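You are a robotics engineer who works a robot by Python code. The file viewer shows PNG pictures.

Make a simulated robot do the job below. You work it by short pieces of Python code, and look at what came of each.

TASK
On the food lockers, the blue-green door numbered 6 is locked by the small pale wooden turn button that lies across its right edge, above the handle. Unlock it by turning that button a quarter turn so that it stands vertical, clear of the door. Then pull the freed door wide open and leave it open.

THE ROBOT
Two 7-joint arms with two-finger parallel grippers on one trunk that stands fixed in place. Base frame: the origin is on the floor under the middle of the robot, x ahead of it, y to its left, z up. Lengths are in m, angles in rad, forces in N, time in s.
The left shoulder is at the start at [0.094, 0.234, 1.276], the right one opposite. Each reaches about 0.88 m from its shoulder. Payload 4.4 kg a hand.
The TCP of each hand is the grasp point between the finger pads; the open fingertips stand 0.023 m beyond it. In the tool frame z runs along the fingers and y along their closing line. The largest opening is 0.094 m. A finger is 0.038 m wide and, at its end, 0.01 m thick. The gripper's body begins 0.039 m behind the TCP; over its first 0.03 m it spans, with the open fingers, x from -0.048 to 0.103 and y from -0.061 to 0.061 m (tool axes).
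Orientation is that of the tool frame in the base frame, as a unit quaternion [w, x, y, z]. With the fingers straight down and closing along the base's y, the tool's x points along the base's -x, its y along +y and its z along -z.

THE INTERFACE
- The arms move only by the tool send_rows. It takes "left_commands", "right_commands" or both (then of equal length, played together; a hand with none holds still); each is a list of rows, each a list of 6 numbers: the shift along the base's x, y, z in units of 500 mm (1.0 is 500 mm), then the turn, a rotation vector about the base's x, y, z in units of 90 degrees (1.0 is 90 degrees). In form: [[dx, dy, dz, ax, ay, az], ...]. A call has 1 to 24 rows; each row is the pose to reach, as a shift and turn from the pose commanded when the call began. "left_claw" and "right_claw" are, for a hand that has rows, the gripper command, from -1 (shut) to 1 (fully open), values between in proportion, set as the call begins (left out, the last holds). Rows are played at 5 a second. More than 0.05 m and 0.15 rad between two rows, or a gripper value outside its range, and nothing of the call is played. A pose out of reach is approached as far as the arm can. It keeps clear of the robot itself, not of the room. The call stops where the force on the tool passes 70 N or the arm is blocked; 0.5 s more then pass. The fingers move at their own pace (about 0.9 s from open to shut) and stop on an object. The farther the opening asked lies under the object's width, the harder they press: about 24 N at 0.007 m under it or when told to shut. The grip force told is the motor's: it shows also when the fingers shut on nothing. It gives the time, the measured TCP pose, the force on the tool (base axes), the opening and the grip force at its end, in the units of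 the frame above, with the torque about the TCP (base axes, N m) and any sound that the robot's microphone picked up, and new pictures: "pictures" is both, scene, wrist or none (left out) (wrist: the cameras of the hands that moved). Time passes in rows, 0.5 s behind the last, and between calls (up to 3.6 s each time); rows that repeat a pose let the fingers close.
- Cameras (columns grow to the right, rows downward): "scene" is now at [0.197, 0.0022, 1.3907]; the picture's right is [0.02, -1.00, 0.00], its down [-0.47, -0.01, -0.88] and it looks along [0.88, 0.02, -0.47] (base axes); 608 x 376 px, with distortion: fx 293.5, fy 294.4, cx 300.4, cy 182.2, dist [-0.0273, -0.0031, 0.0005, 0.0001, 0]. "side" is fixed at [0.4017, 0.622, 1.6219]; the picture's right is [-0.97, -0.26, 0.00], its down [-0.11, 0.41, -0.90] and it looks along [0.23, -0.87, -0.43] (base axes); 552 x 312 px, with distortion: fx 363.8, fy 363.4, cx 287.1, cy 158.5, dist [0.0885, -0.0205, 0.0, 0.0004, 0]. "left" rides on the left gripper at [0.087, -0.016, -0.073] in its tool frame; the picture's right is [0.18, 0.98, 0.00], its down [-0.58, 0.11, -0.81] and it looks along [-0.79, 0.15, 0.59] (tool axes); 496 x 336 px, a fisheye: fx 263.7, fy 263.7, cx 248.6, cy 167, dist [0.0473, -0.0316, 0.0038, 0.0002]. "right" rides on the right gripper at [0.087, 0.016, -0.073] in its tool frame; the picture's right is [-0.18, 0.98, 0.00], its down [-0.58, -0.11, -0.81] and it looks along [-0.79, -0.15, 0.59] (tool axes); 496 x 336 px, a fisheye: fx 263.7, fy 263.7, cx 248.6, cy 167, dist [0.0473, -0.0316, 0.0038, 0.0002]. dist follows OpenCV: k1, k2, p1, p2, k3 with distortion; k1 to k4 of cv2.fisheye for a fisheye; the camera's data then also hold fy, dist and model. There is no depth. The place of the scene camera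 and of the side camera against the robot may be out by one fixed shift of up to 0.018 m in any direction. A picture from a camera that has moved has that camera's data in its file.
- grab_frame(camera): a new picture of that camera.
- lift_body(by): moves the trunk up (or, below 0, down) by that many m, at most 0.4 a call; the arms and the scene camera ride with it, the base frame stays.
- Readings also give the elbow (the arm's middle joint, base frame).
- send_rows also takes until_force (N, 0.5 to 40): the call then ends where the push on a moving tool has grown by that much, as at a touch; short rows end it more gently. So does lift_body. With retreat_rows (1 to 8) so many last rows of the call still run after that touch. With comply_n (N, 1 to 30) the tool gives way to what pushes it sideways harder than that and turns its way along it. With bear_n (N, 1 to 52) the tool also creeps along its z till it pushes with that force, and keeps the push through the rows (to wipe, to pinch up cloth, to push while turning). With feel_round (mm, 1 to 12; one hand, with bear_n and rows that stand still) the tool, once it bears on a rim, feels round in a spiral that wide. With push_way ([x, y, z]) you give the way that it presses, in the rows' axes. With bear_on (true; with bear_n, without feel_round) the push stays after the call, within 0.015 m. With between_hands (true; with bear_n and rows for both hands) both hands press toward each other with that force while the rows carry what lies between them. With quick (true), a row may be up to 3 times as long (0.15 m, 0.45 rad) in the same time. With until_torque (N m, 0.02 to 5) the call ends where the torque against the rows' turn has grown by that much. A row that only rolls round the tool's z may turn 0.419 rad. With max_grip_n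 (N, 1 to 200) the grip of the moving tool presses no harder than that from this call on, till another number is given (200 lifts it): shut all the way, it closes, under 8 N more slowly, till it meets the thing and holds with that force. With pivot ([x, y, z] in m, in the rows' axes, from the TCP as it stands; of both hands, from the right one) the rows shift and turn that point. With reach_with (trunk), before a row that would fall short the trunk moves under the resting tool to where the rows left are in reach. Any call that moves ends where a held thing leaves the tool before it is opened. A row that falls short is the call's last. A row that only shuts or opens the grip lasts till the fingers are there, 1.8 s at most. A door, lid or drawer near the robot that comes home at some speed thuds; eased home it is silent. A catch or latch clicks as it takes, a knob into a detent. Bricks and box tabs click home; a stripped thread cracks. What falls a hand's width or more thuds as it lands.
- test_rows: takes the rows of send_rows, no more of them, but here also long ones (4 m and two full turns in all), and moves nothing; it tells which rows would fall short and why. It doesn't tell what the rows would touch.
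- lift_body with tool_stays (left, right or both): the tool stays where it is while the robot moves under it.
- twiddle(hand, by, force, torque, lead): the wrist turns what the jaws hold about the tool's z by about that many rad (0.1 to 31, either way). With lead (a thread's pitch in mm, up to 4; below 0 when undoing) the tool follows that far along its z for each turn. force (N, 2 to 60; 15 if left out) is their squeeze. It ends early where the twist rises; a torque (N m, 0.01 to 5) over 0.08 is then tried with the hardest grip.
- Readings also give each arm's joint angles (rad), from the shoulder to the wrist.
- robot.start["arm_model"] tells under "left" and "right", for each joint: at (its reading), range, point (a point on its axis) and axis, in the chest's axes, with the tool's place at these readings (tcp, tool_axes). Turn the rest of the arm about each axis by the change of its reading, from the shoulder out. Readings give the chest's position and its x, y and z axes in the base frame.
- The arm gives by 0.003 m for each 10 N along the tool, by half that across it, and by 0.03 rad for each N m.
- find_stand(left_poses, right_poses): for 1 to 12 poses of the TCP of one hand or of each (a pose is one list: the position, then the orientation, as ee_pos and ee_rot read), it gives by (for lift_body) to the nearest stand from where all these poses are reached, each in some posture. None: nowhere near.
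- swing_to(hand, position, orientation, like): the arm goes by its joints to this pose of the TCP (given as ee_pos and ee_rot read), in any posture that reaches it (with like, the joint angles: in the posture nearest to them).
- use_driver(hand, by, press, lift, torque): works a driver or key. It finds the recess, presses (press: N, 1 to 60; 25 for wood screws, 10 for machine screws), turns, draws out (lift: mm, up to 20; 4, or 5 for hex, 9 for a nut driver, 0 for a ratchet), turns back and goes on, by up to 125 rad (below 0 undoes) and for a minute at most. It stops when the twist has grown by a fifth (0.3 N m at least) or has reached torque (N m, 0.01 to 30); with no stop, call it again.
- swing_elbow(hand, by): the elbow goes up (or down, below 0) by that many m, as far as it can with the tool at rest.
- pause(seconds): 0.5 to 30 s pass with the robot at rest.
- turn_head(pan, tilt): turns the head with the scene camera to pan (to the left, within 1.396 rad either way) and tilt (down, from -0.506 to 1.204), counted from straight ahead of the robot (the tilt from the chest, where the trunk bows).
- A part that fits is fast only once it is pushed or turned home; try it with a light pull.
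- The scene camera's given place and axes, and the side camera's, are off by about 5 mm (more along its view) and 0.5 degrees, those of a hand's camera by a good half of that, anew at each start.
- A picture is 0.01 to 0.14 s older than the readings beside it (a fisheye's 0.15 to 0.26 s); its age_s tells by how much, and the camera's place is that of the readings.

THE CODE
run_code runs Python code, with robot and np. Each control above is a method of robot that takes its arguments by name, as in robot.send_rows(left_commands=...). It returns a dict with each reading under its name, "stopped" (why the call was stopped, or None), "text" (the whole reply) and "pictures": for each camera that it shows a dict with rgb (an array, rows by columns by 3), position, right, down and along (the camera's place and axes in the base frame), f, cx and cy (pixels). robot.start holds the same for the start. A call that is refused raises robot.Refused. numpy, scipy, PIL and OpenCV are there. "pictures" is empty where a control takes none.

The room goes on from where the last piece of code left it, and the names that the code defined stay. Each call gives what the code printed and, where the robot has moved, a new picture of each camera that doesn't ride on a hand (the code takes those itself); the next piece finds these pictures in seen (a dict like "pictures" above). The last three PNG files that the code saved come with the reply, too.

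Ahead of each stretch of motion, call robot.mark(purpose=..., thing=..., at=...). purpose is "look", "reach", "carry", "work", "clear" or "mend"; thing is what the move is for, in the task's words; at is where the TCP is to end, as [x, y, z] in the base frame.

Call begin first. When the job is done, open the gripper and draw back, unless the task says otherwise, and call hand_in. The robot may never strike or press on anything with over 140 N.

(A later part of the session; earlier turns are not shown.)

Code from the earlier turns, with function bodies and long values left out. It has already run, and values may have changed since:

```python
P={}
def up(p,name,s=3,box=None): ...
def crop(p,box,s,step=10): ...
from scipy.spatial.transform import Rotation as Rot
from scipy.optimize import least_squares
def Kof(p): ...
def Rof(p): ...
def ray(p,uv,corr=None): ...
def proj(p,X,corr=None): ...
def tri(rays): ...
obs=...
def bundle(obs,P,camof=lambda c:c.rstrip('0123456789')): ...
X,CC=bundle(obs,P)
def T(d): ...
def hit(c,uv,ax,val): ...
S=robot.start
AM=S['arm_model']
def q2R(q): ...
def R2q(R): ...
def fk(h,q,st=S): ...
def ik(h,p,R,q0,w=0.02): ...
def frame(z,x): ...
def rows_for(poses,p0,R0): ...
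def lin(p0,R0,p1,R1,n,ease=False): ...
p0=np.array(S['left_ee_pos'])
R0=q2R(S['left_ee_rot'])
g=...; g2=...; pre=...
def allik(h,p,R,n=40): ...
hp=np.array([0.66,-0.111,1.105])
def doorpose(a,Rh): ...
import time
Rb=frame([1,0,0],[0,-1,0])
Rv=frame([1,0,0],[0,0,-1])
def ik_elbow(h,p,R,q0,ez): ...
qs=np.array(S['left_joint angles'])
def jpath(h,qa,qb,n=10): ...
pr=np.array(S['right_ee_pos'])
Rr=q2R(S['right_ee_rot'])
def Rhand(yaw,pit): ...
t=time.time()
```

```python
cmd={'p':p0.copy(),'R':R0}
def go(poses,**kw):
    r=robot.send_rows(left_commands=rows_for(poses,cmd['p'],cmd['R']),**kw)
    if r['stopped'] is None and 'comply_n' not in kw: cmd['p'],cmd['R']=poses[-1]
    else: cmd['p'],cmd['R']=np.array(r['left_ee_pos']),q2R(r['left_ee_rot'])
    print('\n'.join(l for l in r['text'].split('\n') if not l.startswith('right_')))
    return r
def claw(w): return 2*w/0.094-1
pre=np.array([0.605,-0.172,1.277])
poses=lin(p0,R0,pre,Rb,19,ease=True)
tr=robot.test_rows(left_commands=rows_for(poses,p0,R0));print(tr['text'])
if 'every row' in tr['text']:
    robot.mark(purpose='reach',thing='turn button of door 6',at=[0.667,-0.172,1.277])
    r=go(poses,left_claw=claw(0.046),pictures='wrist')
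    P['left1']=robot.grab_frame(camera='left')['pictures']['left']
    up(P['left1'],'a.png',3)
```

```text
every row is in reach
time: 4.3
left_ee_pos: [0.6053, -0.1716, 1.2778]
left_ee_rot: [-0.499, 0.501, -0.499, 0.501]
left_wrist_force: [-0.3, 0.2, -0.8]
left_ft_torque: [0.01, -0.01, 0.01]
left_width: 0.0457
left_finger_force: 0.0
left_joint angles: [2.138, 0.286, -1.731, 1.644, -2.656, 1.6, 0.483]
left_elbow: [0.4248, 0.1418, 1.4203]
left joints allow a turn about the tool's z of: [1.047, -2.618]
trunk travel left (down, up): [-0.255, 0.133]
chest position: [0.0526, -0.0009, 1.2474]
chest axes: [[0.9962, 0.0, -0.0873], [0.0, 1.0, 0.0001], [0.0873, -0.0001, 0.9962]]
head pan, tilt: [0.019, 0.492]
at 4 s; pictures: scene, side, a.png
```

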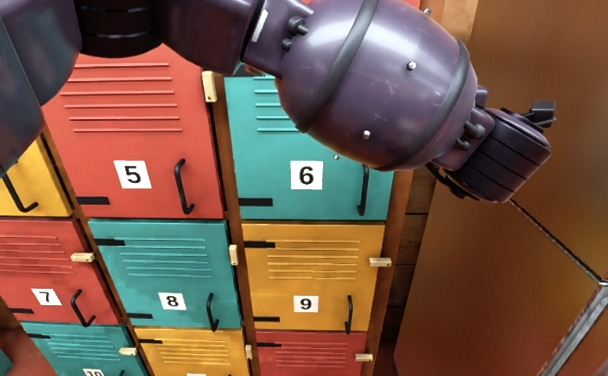

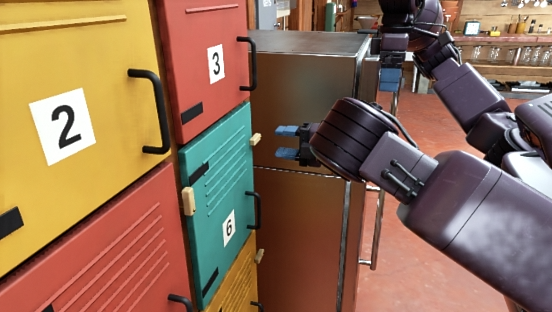

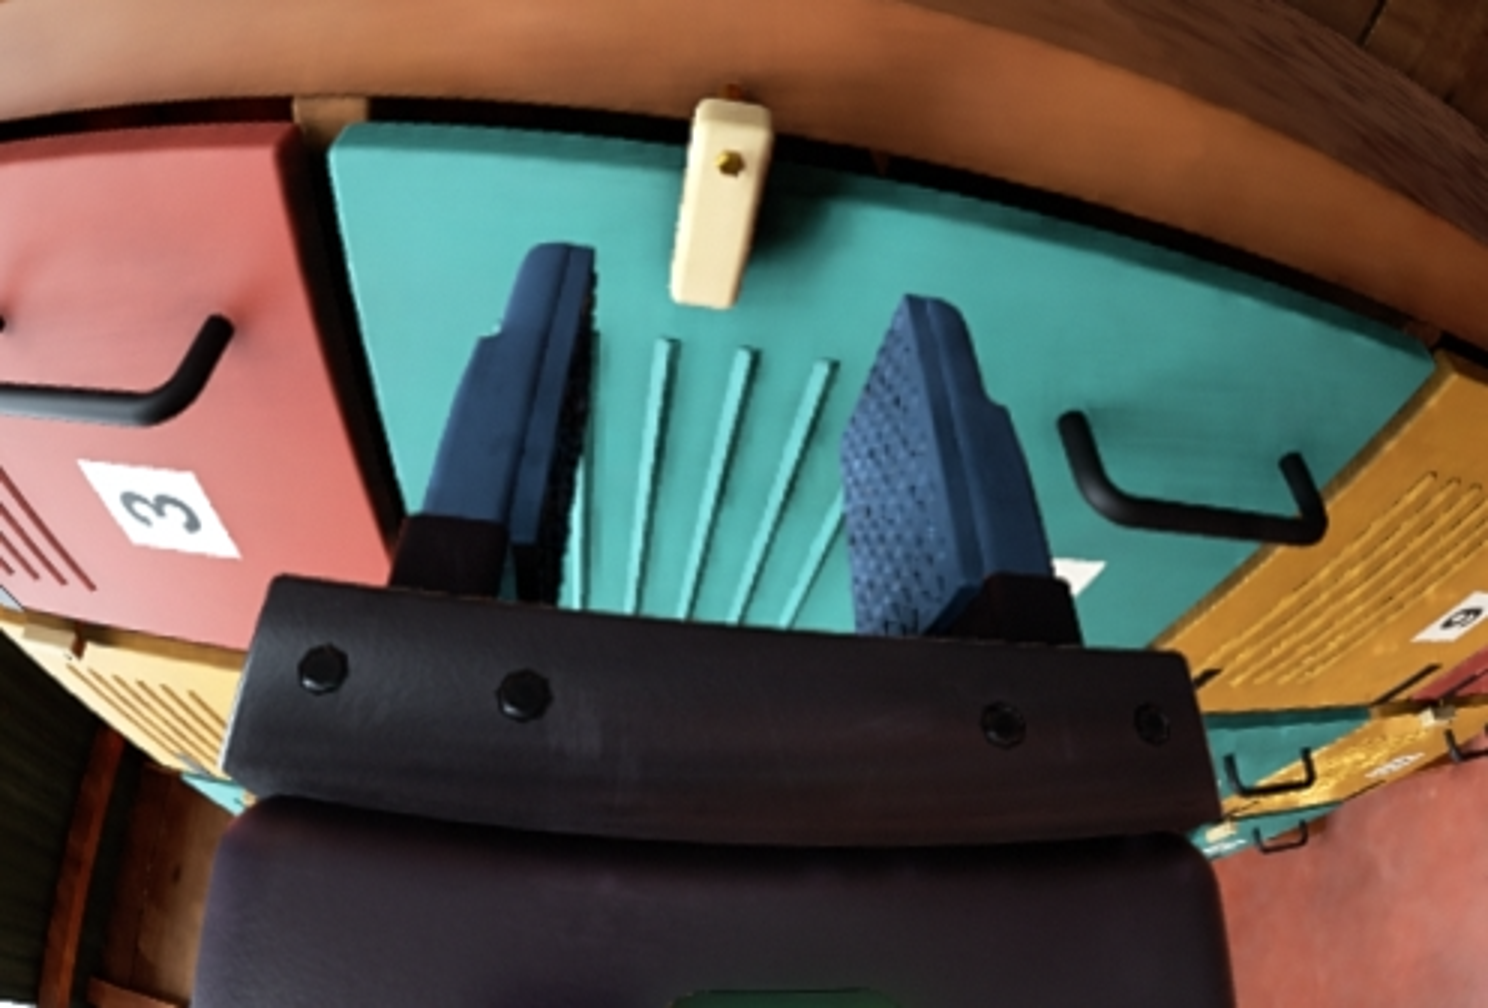

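```python
print(P['left1']['position'])
for k in ['screw6','TR','BR','hT','hB','lBR']: print(k,proj(P['left1'],X[k],CC['left']).round(1))
P['side1']=seen['side']
crop(P['left1'],(170,10,320,130),8).save('a.png')
crop(P['left1'],(330,95,496,215),8).save('b.png')
crop(P['side1'],(235,110,325,180),12).save('c.png')
print(robot.test_rows(left_commands=rows_for([(g,Rb),(g2,Rv)],cmd['p'],cmd['R']))['text'])
```

```text
[ 0.5329 -0.2595  1.2953]
screw6 [254.6  45.1]
TR [116.5  37.6]
BR [484.5 118.6]
hT [363.  136.3]
hB [435.5 149.7]
lBR [373.3 185.2]
every row is in reach
at 4 s; pictures: scene, side, a.png, b.png, c.png
```

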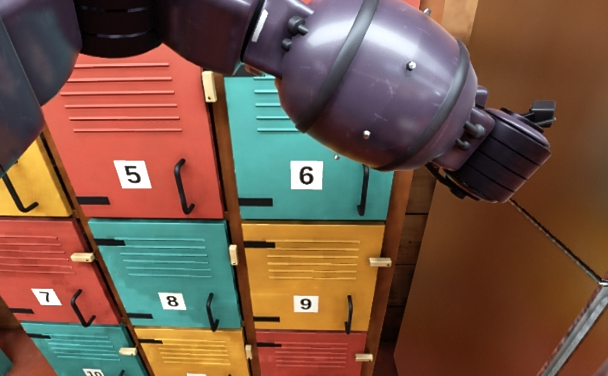

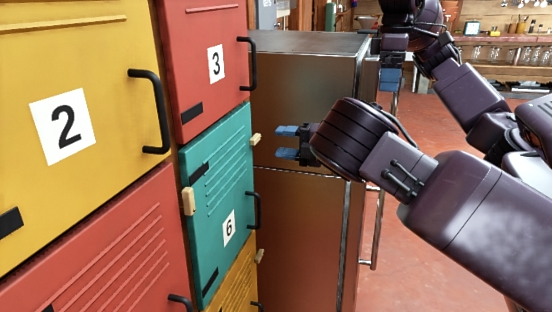

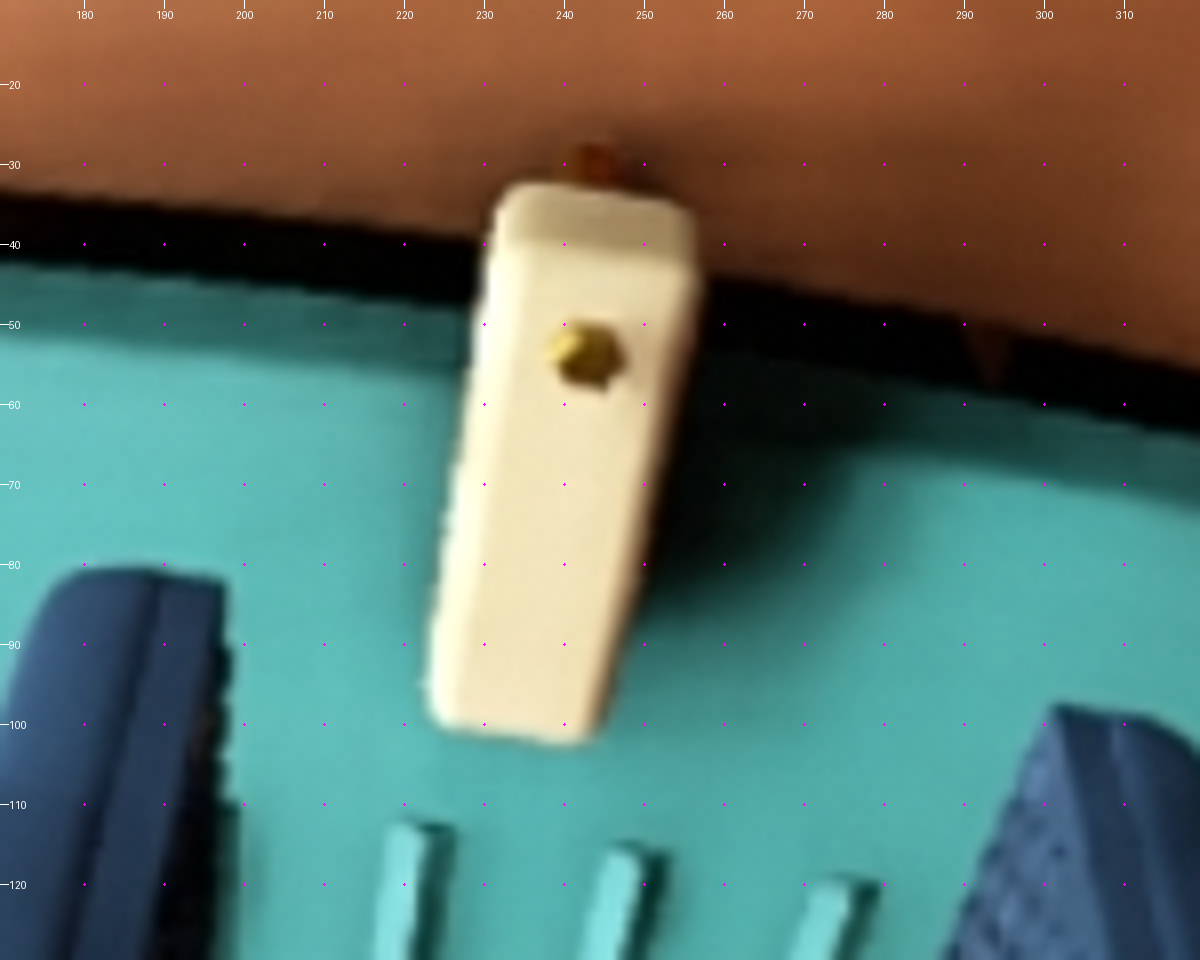

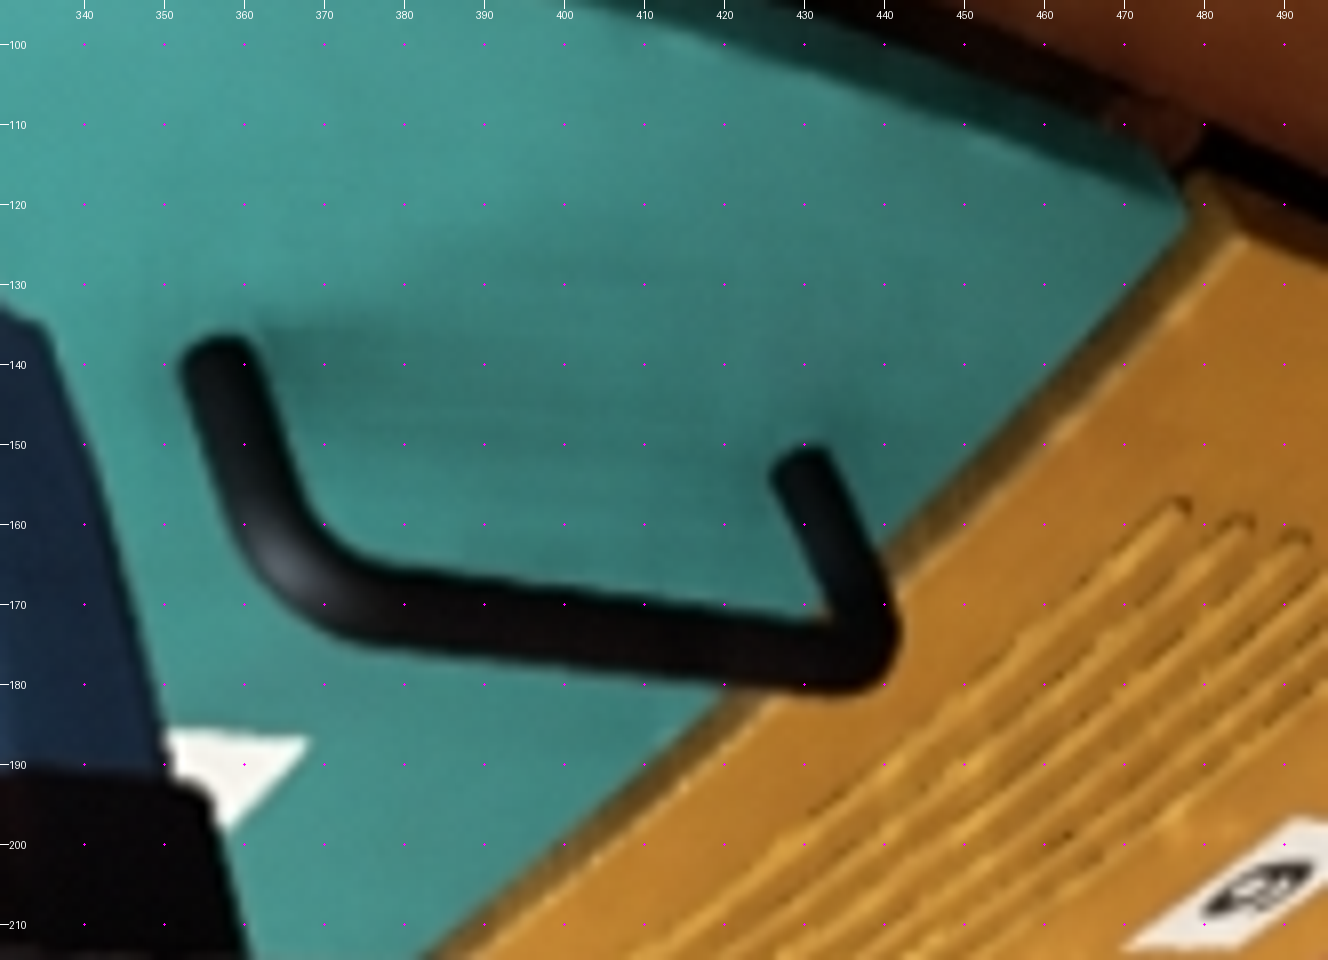

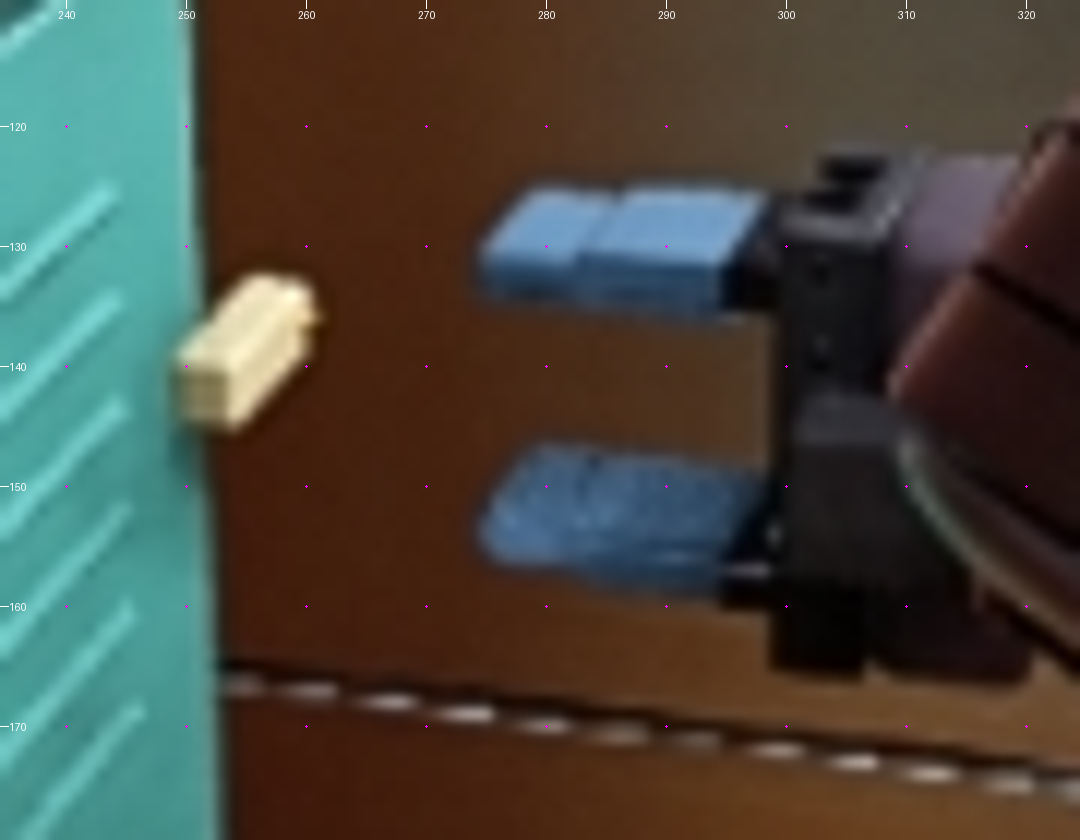

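```python
obs['screw6']['left1']=(242.9,54)
obs['TR']['left1']=(109,49.5)
obs['BR']['left1']=(478,122)
obs['hT']['left1']=(356.6,139.8)
obs['hB']['left1']=(429.4,152.8)
obs['lBR']['left1']=(368.5,186.6)
obs['BR'].pop('side',None)
pT=np.array(r['left_ee_pos']);RT=q2R(r['left_ee_rot']);hw=r['left_width']/2
tips=[('left1',pT,RT,(1,-hw),(197.8,82)),('left1',pT,RT,(1,hw),(301,97.5)),
      ('side',pT,RT,(-1,-hw),(274.6,134.3)),('side',pT,RT,(-1,hw),(274.3,152.8)),('side',pT,RT,(1,hw),(279,146.3))]
def bundle2(obs,P,tips,camof=lambda c:c.rstrip('0123456789')):
    cams=['scene','side','left','right']; names=list(obs)
    X0=np.array([tri([ray(P[c],uv) for c,uv in obs[k].items()])[0] for k in names])
    def res(v):
        C=v[:24].reshape(4,6); sh=v[24:27]; tw,tl=v[27:29]; X=v[29:].reshape(-1,3); r=[]
        def cc(c):
            cr=C[cams.index(camof(c))].copy()
            if camof(c) in('scene','side'): cr[:3]+=Rof(P[c]).T@sh
            return cr
        res.cc={c:cc(c) for c in P}
        for k,x in zip(names,X):
            for c,uv in obs[k].items(): r+=list((proj(P[c],x,res.cc[c])-uv)/(0.5 if c in cams else 0.8))
        for c,p,R,(sx,y),uv in tips: r+=list((proj(P[c],p+R.apply([sx*(0.017+tw),y,0.023+tl]),res.cc[c])-uv)/(0.6 if c=='side' else 1.5))
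        r+=[tw/0.003,tl/0.001]
        for i,c in enumerate(cams):
            s=1 if i<2 else .55
            r+=list(C[i,:3]/(np.array([.004,.004,.006])*s))+list(C[i,3:]/(0.007*s))
        r+=list(sh/0.009)
        return np.array(r)
    s=least_squares(res,np.r_[np.zeros(29),X0.ravel()],x_scale=0.01)
    res(s.x)
    cov=np.linalg.inv(s.jac.T@s.jac); sd=np.sqrt(np.diag(cov))
    print('cost',s.cost,'n',len(s.fun)); print(s.x[:24].reshape(4,6).round(4),s.x[24:29].round(4))
    X={k:x for k,x in zip(names,s.x[29:].reshape(-1,3))}
    for k,e in zip(names,sd[29:].reshape(-1,3)): print(k,X[k].round(4),e.round(4))
    return X,res.cc
X,CC=bundle2(obs,P,tips)
xs=X['screw6'][0]
for uv in [(230,44),(256.8,46),(222.7,97),(245.5,100),(234,101.8),(244,41)]: print('btn',hit('left1',uv,0,xs+0.003))
for uv in [(249,140),(254,141),(249.5,145),(254,145)]: print('btn6 side',hit('side',uv,1,X['screw6'][1]+0.042))
```

```text
cost 13.685640082314137 n 157
[[ 0.0002  0.0008  0.0018 -0.0019 -0.0023  0.0015]
 [ 0.0019  0.0001  0.0001  0.0036  0.002   0.0001]
 [ 0.0031 -0.0006 -0.0002 -0.0036  0.0009  0.0023]
 [ 0.0023  0.0012 -0.0021 -0.0012  0.0018  0.0001]] [-0.0074 -0.0035 -0.0063  0.0016 -0.0003]
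screw6 [ 0.6736 -0.1813  1.2805] [0.0012 0.0009 0.0006]
screw5 [0.6747 0.1593 1.279 ] [0.0014 0.0012 0.0011]
TL [0.6925 0.1361 1.3729] [0.0014 0.0011 0.0009]
TR [ 0.6916 -0.1651  1.3732] [0.0012 0.001  0.0007]
BR [ 0.6942 -0.1674  1.0269] [0.0018 0.0011 0.0023]
BL [0.6934 0.1357 1.0261] [0.0016 0.0013 0.0021]
lTL [0.6923 0.0291 1.1593] [0.0014 0.001  0.0013]
lTR [ 0.6914 -0.0317  1.1605] [0.0016 0.0011 0.0014]
lBR [ 0.6916 -0.032   1.0988] [0.0012 0.001  0.0015]
lBL [0.6917 0.0295 1.0983] [0.0015 0.001  0.0016]
hT [ 0.6917 -0.1072  1.1599] [0.0012 0.0009 0.0011]
hB [ 0.6925 -0.1082  1.0589] [0.0013 0.001  0.0017]
h5T [0.6921 0.2334 1.159 ] [0.0015 0.0015 0.0016]
h5B [0.6902 0.2318 1.061 ] [0.0027 0.002  0.0029]
hingeBR [0.6901 0.0676 1.3102] [0.0013 0.001  0.0009]
hinge2TR [0.692  0.0668 1.0783] [0.0015 0.0011 0.0017]
btn [ 0.6766 -0.1851  1.289 ]
btn [ 0.6766 -0.1866  1.2733]
btn [ 0.6766 -0.1437  1.2882]
btn [ 0.6766 -0.1438  1.2722]
btn [ 0.6766 -0.1408  1.2799]
btn [ 0.6766 -0.1885  1.2813]
btn6 side [ 0.6876 -0.1393  1.2861]
btn6 side [ 0.675  -0.1393  1.2849]
btn6 side [ 0.687  -0.1393  1.2732]
btn6 side [ 0.6755 -0.1393  1.2745]
at 4 s; pictures: none, as the robot has not moved
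```

```python
PV=np.array([0.6645,-0.1813,1.2803])
g=np.array([0.6645,-0.170,1.2801])
robot.mark(purpose='reach',thing='turn button of door 6',at=g.tolist())
a=cmd['p'].copy()
r=go([(a+(g-a)*np.array([s,min(1,1.5*s),min(1,1.5*s)]),Rb) for s in (0.25,0.55,0.8,0.94,1)])
if r['stopped'] is None and np.linalg.norm(r['left_wrist_force'])<4:
    r=go([(g,Rb)],left_claw=-1)
P['left2']=robot.grab_frame(camera='left')['pictures']['left']
up(P['left2'],'a.png',2.5)
crop(robot.grab_frame(camera='side')['pictures']['side'],(225,105,315,175),10).save('c.png')
```

```text
time: 5.6
left_ee_pos: [0.6653, -0.1719, 1.2802]
left_ee_rot: [-0.499, 0.501, -0.5, 0.5]
left_wrist_force: [0.0, -0.4, 0.3]
left_ft_torque: [-0.01, -0.03, 0.0]
left_width: 0.0457
left_finger_force: 0.1
left_joint angles: [2.149, 0.272, -1.806, 1.475, -2.644, 1.428, 0.473]
left_elbow: [0.4263, 0.1343, 1.4232]
left joints allow a turn about the tool's z of: [0.524, -2.618]
trunk travel left (down, up): [-0.255, 0.133]
chest position: [0.0536, -0.0006, 1.246]
chest axes: [[0.9959, 0.0, -0.0902], [0.0, 1.0, 0.0001], [0.0902, -0.0001, 0.9959]]
head pan, tilt: [0.019, 0.492]
time: 7.1
left_ee_pos: [0.6654, -0.1702, 1.2805]
left_ee_rot: [0.5, -0.501, 0.501, -0.498]
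left_wrist_force: [-0.9, 0.4, -1.6]
left_mean force: [-0.33, 0.52, -0.52]
left_ft_torque: [0.04, -0.06, -0.01]
left_width: 0.0159
left_finger_force: 23.8
left_joint angles: [2.147, 0.272, -1.806, 1.478, -2.644, 1.428, 0.473]
left_elbow: [0.4263, 0.1343, 1.4232]
left joints allow a turn about the tool's z of: [0.524, -2.618]
trunk travel left (down, up): [-0.255, 0.133]
chest position: [0.0539, -0.0005, 1.2459]
chest axes: [[0.9959, 0.0, -0.0905], [0.0, 1.0, 0.0], [0.0905, 0.0, 0.9959]]
head pan, tilt: [0.019, 0.492]
at 7 s; pictures: scene, side, a.png, c.png
```

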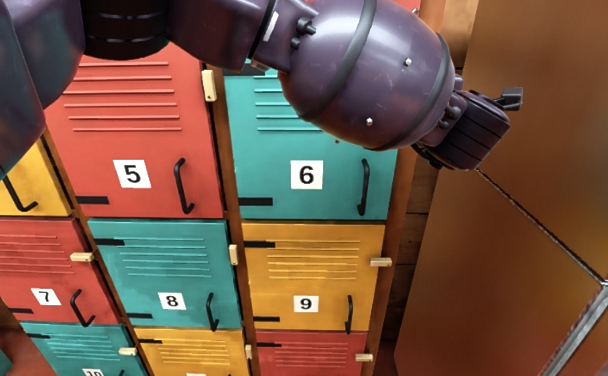

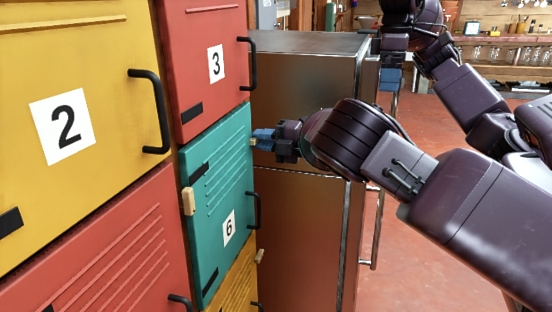

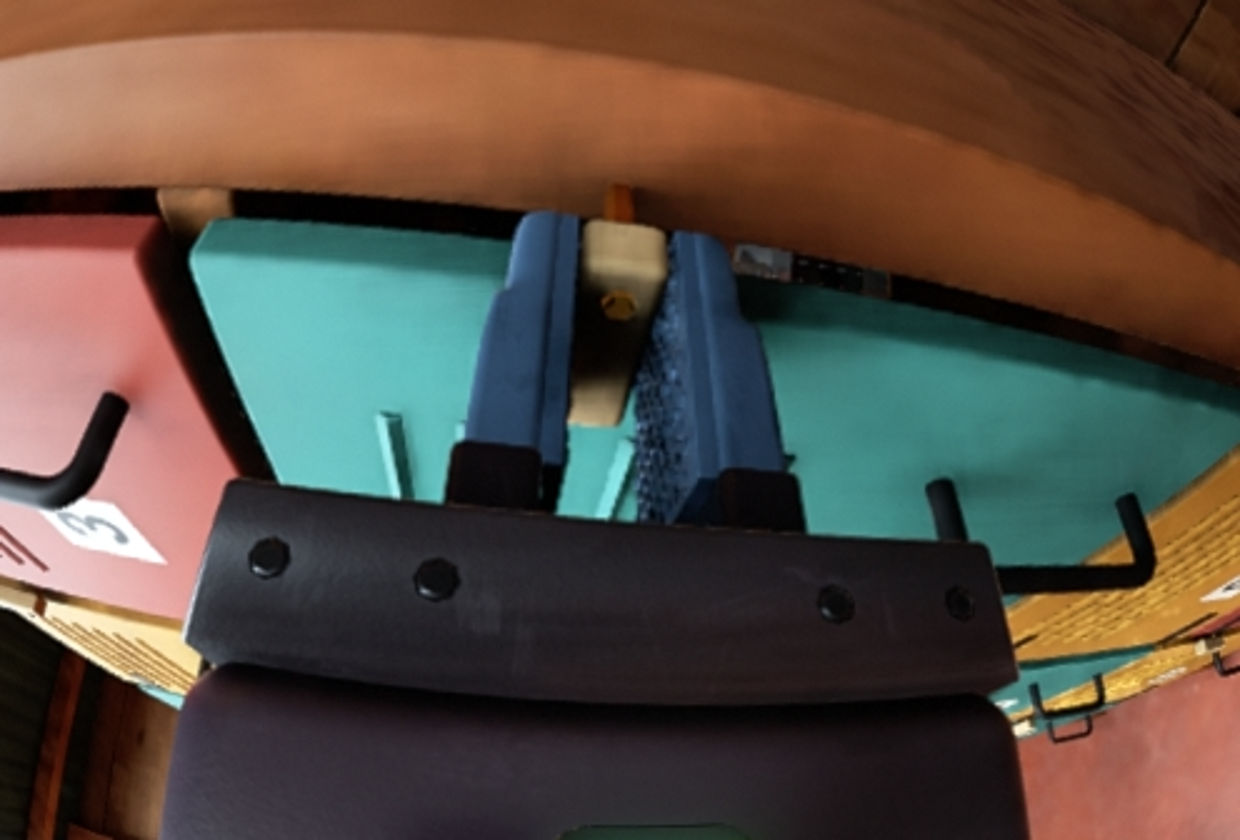

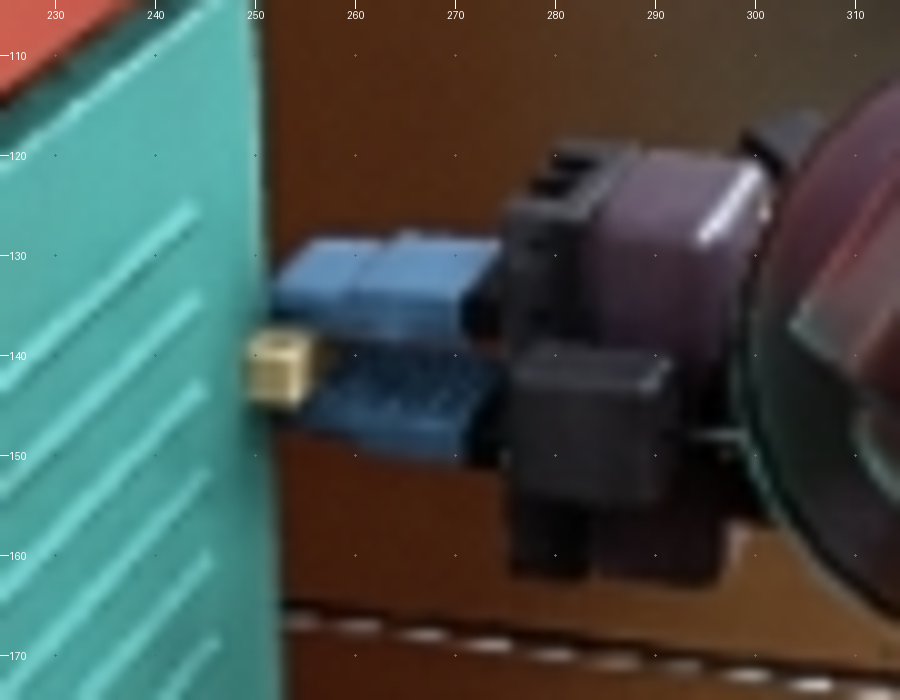

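```python
print(proj(P['left2'],X['screw6'],CC['left']),(618/2.5-.5,305/2.5-.5))
def turnposes(n=13,tot=90):
    out=[]
    for i in range(1,n+1):
        s=i/n; s=0.6*s+0.4*(3*s*s-2*s**3); Rr=Rot.from_rotvec([np.radians(tot)*s,0,0])
        out.append((PV+Rr.apply(g-PV),Rr*Rb))
    return out
tp=turnposes()
print(robot.test_rows(left_commands=rows_for(tp,cmd['p'],cmd['R']))['text'])
q=np.array(r['left_joint angles'])
for p,R in tp:
    q,e=ik('left',p,R,q);print(p.round(4),q.round(2),round(e,4),fk('left',q)[2][3].round(3))
```

```text
[242.84265602 120.79791317] (246.7, 121.5)
every row is in reach
[ 0.6645 -0.17    1.281 ] [ 2.17  0.27 -1.83  1.49 -2.63  1.42  0.41] 0.0 [0.424 0.134 1.428]
[ 0.6645 -0.1702  1.2822] [ 2.19  0.27 -1.85  1.49 -2.61  1.41  0.33] 0.0 [0.42  0.131 1.435]
[ 0.6645 -0.1705  1.2835] [ 2.21  0.26 -1.88  1.49 -2.58  1.39  0.24] 0.0 [0.415 0.126 1.441]
[ 0.6645 -0.171   1.2848] [ 2.24  0.25 -1.91  1.48 -2.56  1.38  0.13] 0.0 [0.41  0.121 1.448]
[ 0.6645 -0.1717  1.2862] [ 2.27  0.24 -1.95  1.48 -2.53  1.36  0.02] 0.0 [0.404 0.115 1.455]
[ 0.6645 -0.1726  1.2875] [ 2.3   0.23 -1.98  1.48 -2.5   1.34 -0.1 ] 0.0 [0.397 0.109 1.462]
[ 0.6645 -0.1738  1.2887] [ 2.33  0.21 -2.01  1.47 -2.47  1.31 -0.22] 0.0 [0.391 0.102 1.468]
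[ 0.6645 -0.175   1.2897] [ 2.35  0.2  -2.04  1.47 -2.44  1.29 -0.34] 0.0 [0.384 0.095 1.473]
[ 0.6645 -0.1764  1.2905] [ 2.38  0.18 -2.07  1.46 -2.42  1.27 -0.46] 0.0 [0.378 0.088 1.478]
[ 0.6645 -0.1777  1.291 ] [ 2.4   0.17 -2.1   1.46 -2.39  1.25 -0.57] 0.0 [0.372 0.082 1.481]
[ 0.6645 -0.179   1.2914] [ 2.42  0.15 -2.12  1.45 -2.37  1.23 -0.67] 0.0 [0.366 0.076 1.484]
[ 0.6645 -0.1802  1.2915] [ 2.44  0.14 -2.15  1.45 -2.35  1.22 -0.76] 0.0 [0.362 0.07  1.486]
[ 0.6645 -0.1811  1.2916] [ 2.45  0.13 -2.16  1.44 -2.34  1.2  -0.83] 0.0 [0.358 0.066 1.488]
at 7 s; pictures: scene, side
```

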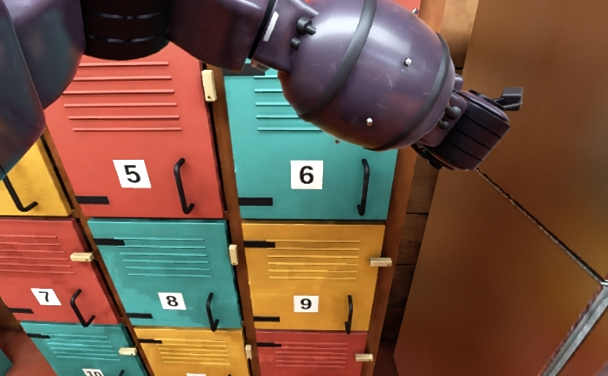

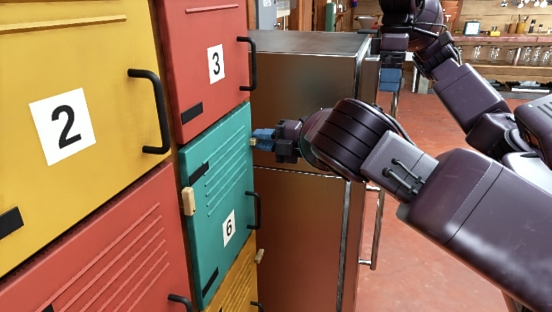

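```python
robot.mark(purpose='work',thing='turn button of door 6',at=tp[-1][0].tolist())
r=go(tp,until_torque=0.9)
P['left3']=robot.grab_frame(camera='left')['pictures']['left']
up(P['left3'],'a.png',2.5)
crop(robot.grab_frame(camera='side')['pictures']['side'],(225,105,315,175),10).save('c.png')
print((q2R(r['left_ee_rot'])*Rv.inv()).as_rotvec())
```

```text
time: 10.2
left_ee_pos: [0.6647, -0.1803, 1.2892]
left_ee_rot: [0.706, -0.001, 0.709, 0.001]
left_wrist_force: [-4.0, 6.1, -11.4]
left_ft_torque: [-0.11, -0.04, -0.04]
left_width: 0.0159
left_finger_force: 23.8
left_joint angles: [2.257, 0.223, -1.915, 1.438, -2.524, 1.358, -1.025]
left_elbow: [0.4046, 0.1132, 1.4498]
left joints allow a turn about the tool's z of: [0.0, -4.363]
trunk travel left (down, up): [-0.255, 0.133]
chest position: [0.0536, 0.0006, 1.2473]
chest axes: [[0.9959, 0.0, -0.0907], [0.0, 1.0, -0.0004], [0.0907, 0.0004, 0.9959]]
head pan, tilt: [0.019, 0.492]
[0.         0.00424027 0.00282685]
at 10 s; pictures: scene, side, a.png, c.png
```

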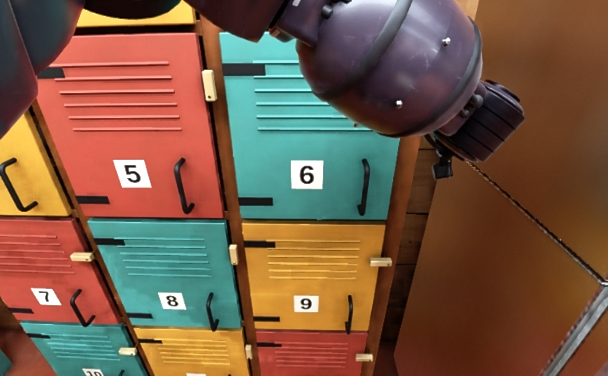

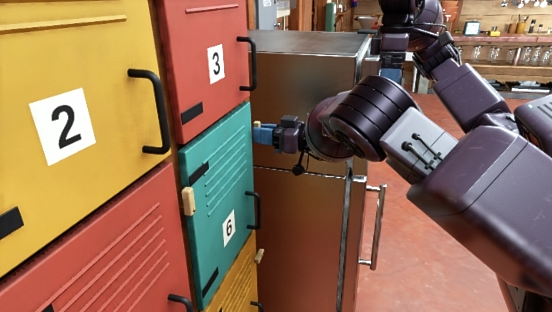

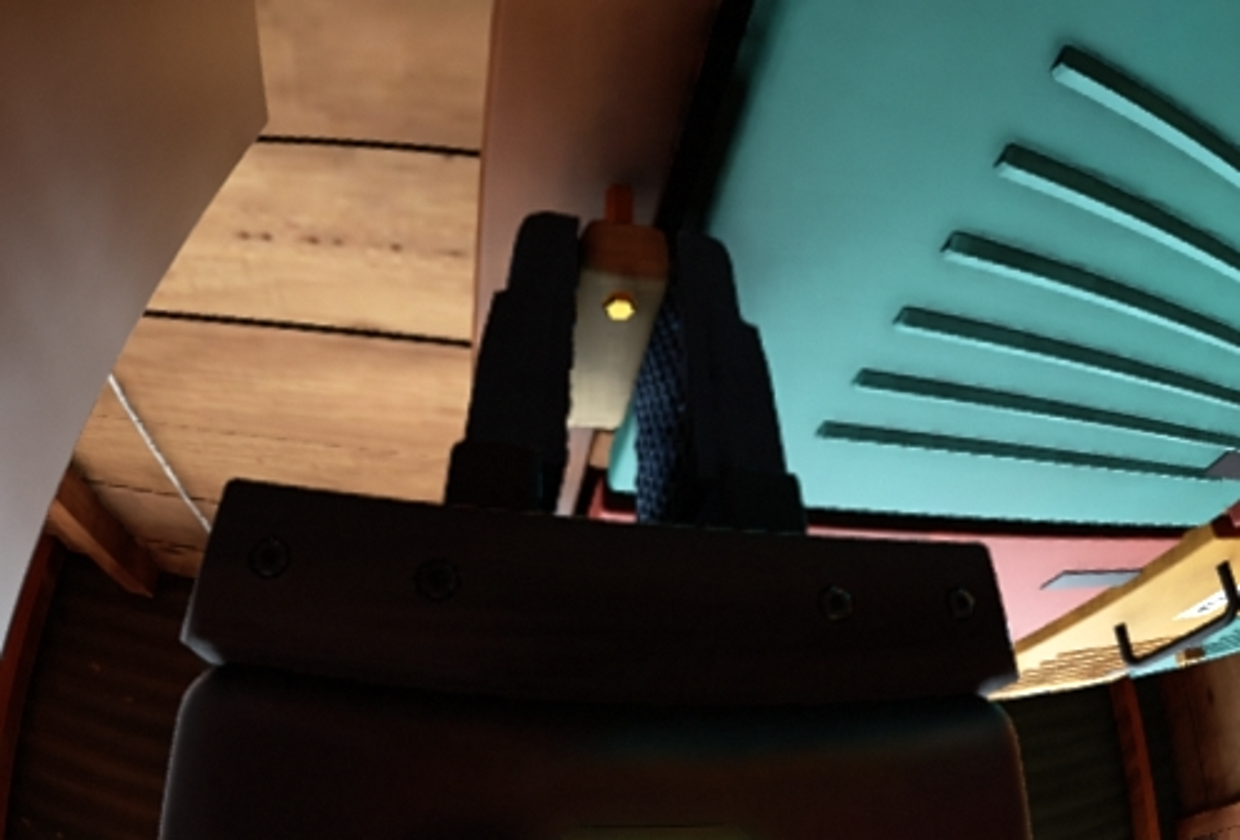

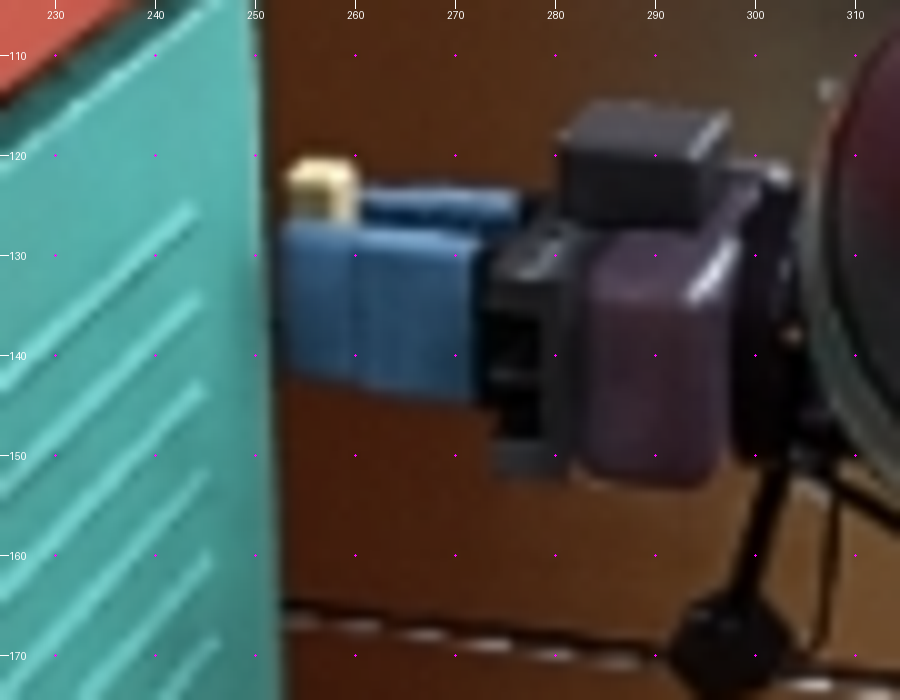

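```python
for uv in [(258.5,200),(258.5,222),(256.6,210),(260.4,210)]: print('side',hit('side',uv,1,-0.1075))
for uv in [(385,171.3),(400,173.2),(420,175.8)]: print('left1',hit('left1',uv,1,-0.1075))
for uv in [(365.8,175),(363,200)]: print('scene',hit('scene',uv,0,0.659))
print('door thickness',hit('side',(177.7,151),1,0.136),hit('side',(184.7,152),1,0.136))
H=np.array([0.700,0.136,1.11]); bar=np.array([0.659,-0.1075,1.11])
def bez(c,s):
    c=[np.array(x,float) for x in c]
    while len(c)>1: c=[a+(b-a)*s for a,b in zip(c,c[1:])]
    return c[0]
def sm(s): s=np.clip(s,0,1); return 3*s*s-2*s**3
for pit,y0,y1 in [(30,0,0),(33,0,0),(36,0,0),(33,0,-15)]:
    Rh=Rhand(y0,pit); hp=bar-[0.004,0,0]; preh=hp-0.05*Rh.as_matrix()[:,2]
    a=cmd['p']; c=[a,a+[-0.09,0,0],preh+[-0.04,-0.01,0.06],preh]
    rv=(Rh*Rv.inv()).as_rotvec()
    way=[(bez(c,s),Rot.from_rotvec(rv*sm((s-0.15)/0.85))*Rv) for s in np.linspace(0,1,7)[1:]]
    poses=way+[(hp,Rh)]
    for an in np.linspace(9.5,95,10): poses.append((doorpose(an,Rh)[0],Rhand(an+y0+(y1-y0)*an/95,pit)))
    p,R=poses[-1];R2=Rhand(95+y1,10);poses.append((p-0.09*Rhand(95+y1,0).as_matrix()[:,2],R2))
    print(pit,y0,y1,robot.test_rows(left_commands=rows_for(poses,cmd['p'],cmd['R']))['text'])
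```

```text
side [ 0.6577 -0.1075  1.1423]
side [ 0.6598 -0.1075  1.077 ]
side [ 0.6636 -0.1075  1.1122]
side [ 0.6536 -0.1075  1.1139]
left1 [ 0.6581 -0.1075  1.1382]
left1 [ 0.6583 -0.1075  1.1196]
left1 [ 0.6585 -0.1075  1.0918]
scene [ 0.659  -0.1078  1.1458]
scene [ 0.659  -0.1079  1.0937]
door thickness [0.7047 0.136  1.3732] [0.6923 0.136  1.3728]
30 0 0 every row is in reach
33 0 0 every row is in reach
36 0 0 left hand would fall short: row 17 (row 17: joint 3, 5 at its end (1 is at the shoulder); short by 0.009 m and 0.035 rad; another posture of the arm reaches the last pose; with reach_with the robot looks for a place from which the rows are in reach)
33 0 -15 every row is in reach
at 10 s; pictures: scene, side
```

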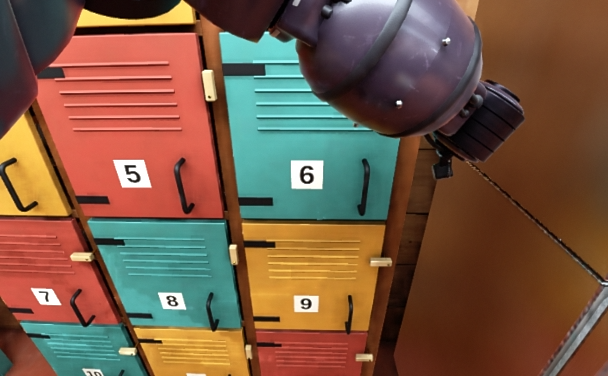

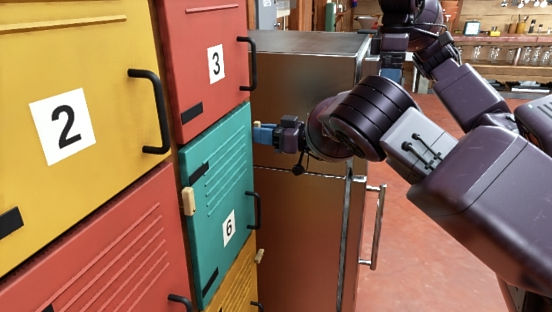

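```python
pit=32
Rh=Rhand(0,pit); hp=np.array([0.6545,-0.1073,1.111]); preh=hp-0.05*Rh.as_matrix()[:,2]
a=cmd['p'].copy(); c=[a,a+[-0.09,0,0],preh+[-0.04,-0.01,0.06],preh]
rv=(Rh*Rv.inv()).as_rotvec()
ss=[0.5*s+0.5*sm(s) for s in np.linspace(0,1,12)[1:]]
way=[(bez(c,s),Rot.from_rotvec(rv*sm((s-0.15)/0.85))*Rv) for s in ss]
print(np.array([w[0] for w in way]).round(3))
robot.mark(purpose='clear',thing='turn button of door 6',at=a.tolist())
r=go([(a,cmd['R'])],left_claw=claw(0.044))
if r['left_width']>0.035:
    robot.mark(purpose='reach',thing='handle of door 6',at=hp.tolist())
    r=go(way)
P['left4']=robot.grab_frame(camera='left')['pictures']['left']
up(P['left4'],'a.png',2.5)
for k in ['screw6','BR','hT','hB','lBR','lTR']: print(k,proj(P['left4'],X[k],CC['left']).round(1)*2.5)
crop(robot.grab_frame(camera='scene')['pictures']['scene'],(370,40,460,130),8).save('c.png')
```

```text
[[ 0.65  -0.18   1.291]
 [ 0.633 -0.178  1.287]
 [ 0.616 -0.173  1.278]
 [ 0.602 -0.164  1.265]
 [ 0.593 -0.154  1.247]
 [ 0.588 -0.142  1.226]
 [ 0.588 -0.131  1.204]
 [ 0.592 -0.121  1.182]
 [ 0.598 -0.114  1.163]
 [ 0.606 -0.11   1.148]
 [ 0.612 -0.107  1.137]]
time: 12.6
left_ee_pos: [0.6648, -0.1802, 1.289]
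left_ee_rot: [0.705, -0.002, 0.709, 0.002]
left_wrist_force: [-0.1, 0.3, 0.0]
left_mean force: [-0.03, -0.1, -0.18]
left_ft_torque: [0.03, 0.02, 0.0]
left_width: 0.0438
left_finger_force: 0.1
left_joint angles: [2.257, 0.225, -1.915, 1.44, -2.525, 1.356, -1.023]
left_elbow: [0.4064, 0.1138, 1.4503]
left joints allow a turn about the tool's z of: [0.0, -4.363]
trunk travel left (down, up): [-0.255, 0.133]
chest position: [0.0534, 0.0001, 1.2473]
chest axes: [[0.9959, 0.0, -0.0906], [0.0, 1.0, 0.0], [0.0906, 0.0, 0.9959]]
head pan, tilt: [0.019, 0.492]
time: 15.2
left_ee_pos: [0.6147, -0.1084, 1.1375]
left_ee_rot: [0.483, -0.001, 0.875, 0.0]
left_wrist_force: [0.3, 0.0, -0.1]
left_ft_torque: [0.0, 0.0, -0.03]
left_width: 0.0438
left_finger_force: 0.2
left_joint angles: [2.073, 0.379, -1.864, 1.726, -2.276, 1.253, -1.056]
left_elbow: [0.4414, 0.183, 1.4075]
left joints allow a turn about the tool's z of: [1.396, -4.712]
trunk travel left (down, up): [-0.255, 0.133]
chest position: [0.0536, 0.0001, 1.2473]
chest axes: [[0.9959, 0.0, -0.0907], [0.0, 1.0, 0.0], [0.0907, 0.0, 0.9959]]
head pan, tilt: [0.019, 0.492]
screw6 [331.75 685.5 ]
BR [ 430. -106.]
hT [575.   369.75]
hB [624.   20.5]
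lBR [854.5 209. ]
lTR [810.25 401.  ]
at 15 s; pictures: scene, side, a.png, c.png
```

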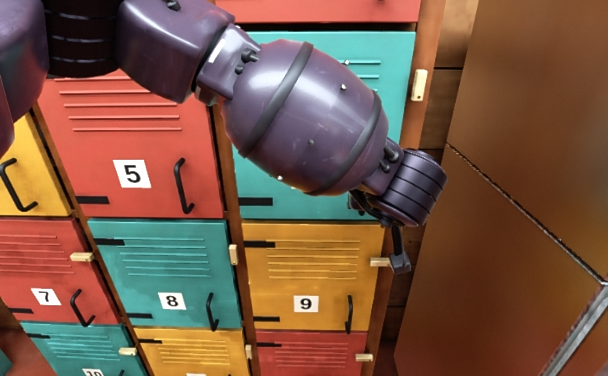

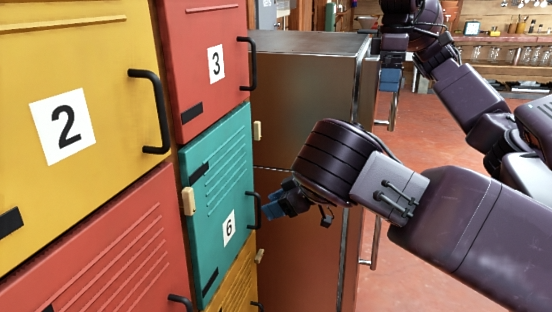

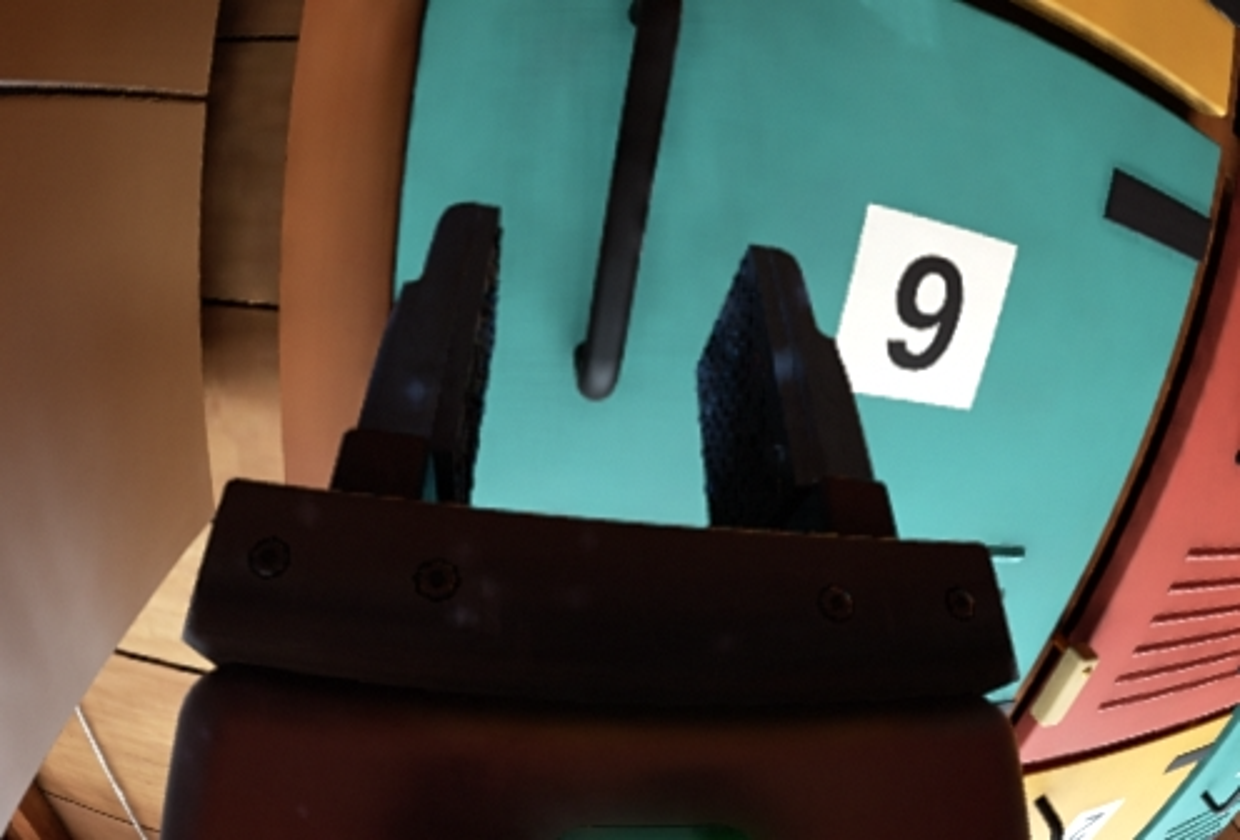

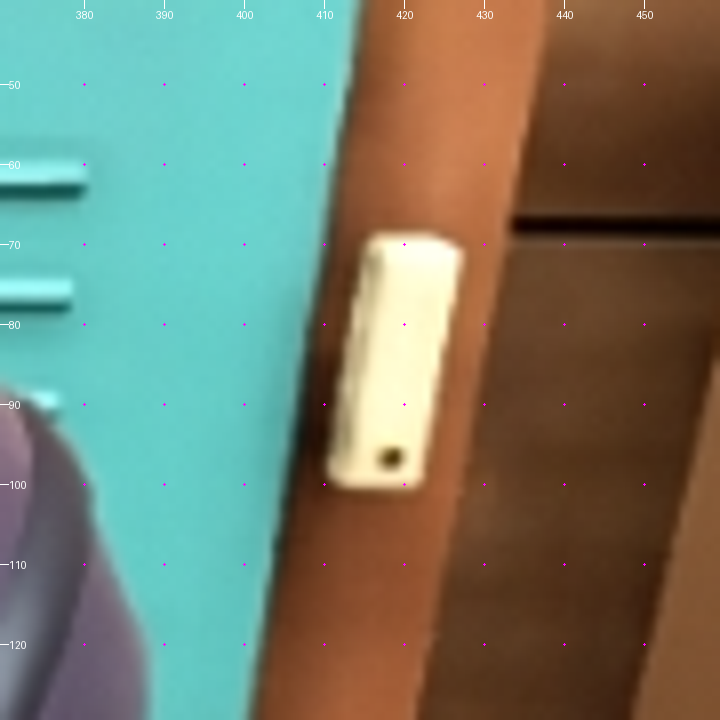

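```python
rr=robot.grab_frame(camera='left');P['left4']=rr['pictures']['left'];print(rr['text']);print(P['left4']['position'])
for k in ['hT','hB','lBR','lBL','lTL']: print(k,proj(P['left4'],X[k],CC['left']).round(1))
crop(P['left4'],(180,0,496,180),5).save('a.png')
```

```text
taken
[ 0.506  -0.124   1.1021]
hT [230.  147.9]
hB [249.6   8.2]
lBR [341.8  83.6]
lBL [404.1  99.8]
lTL [384.2 166.7]
at 15 s; pictures: a.png
```

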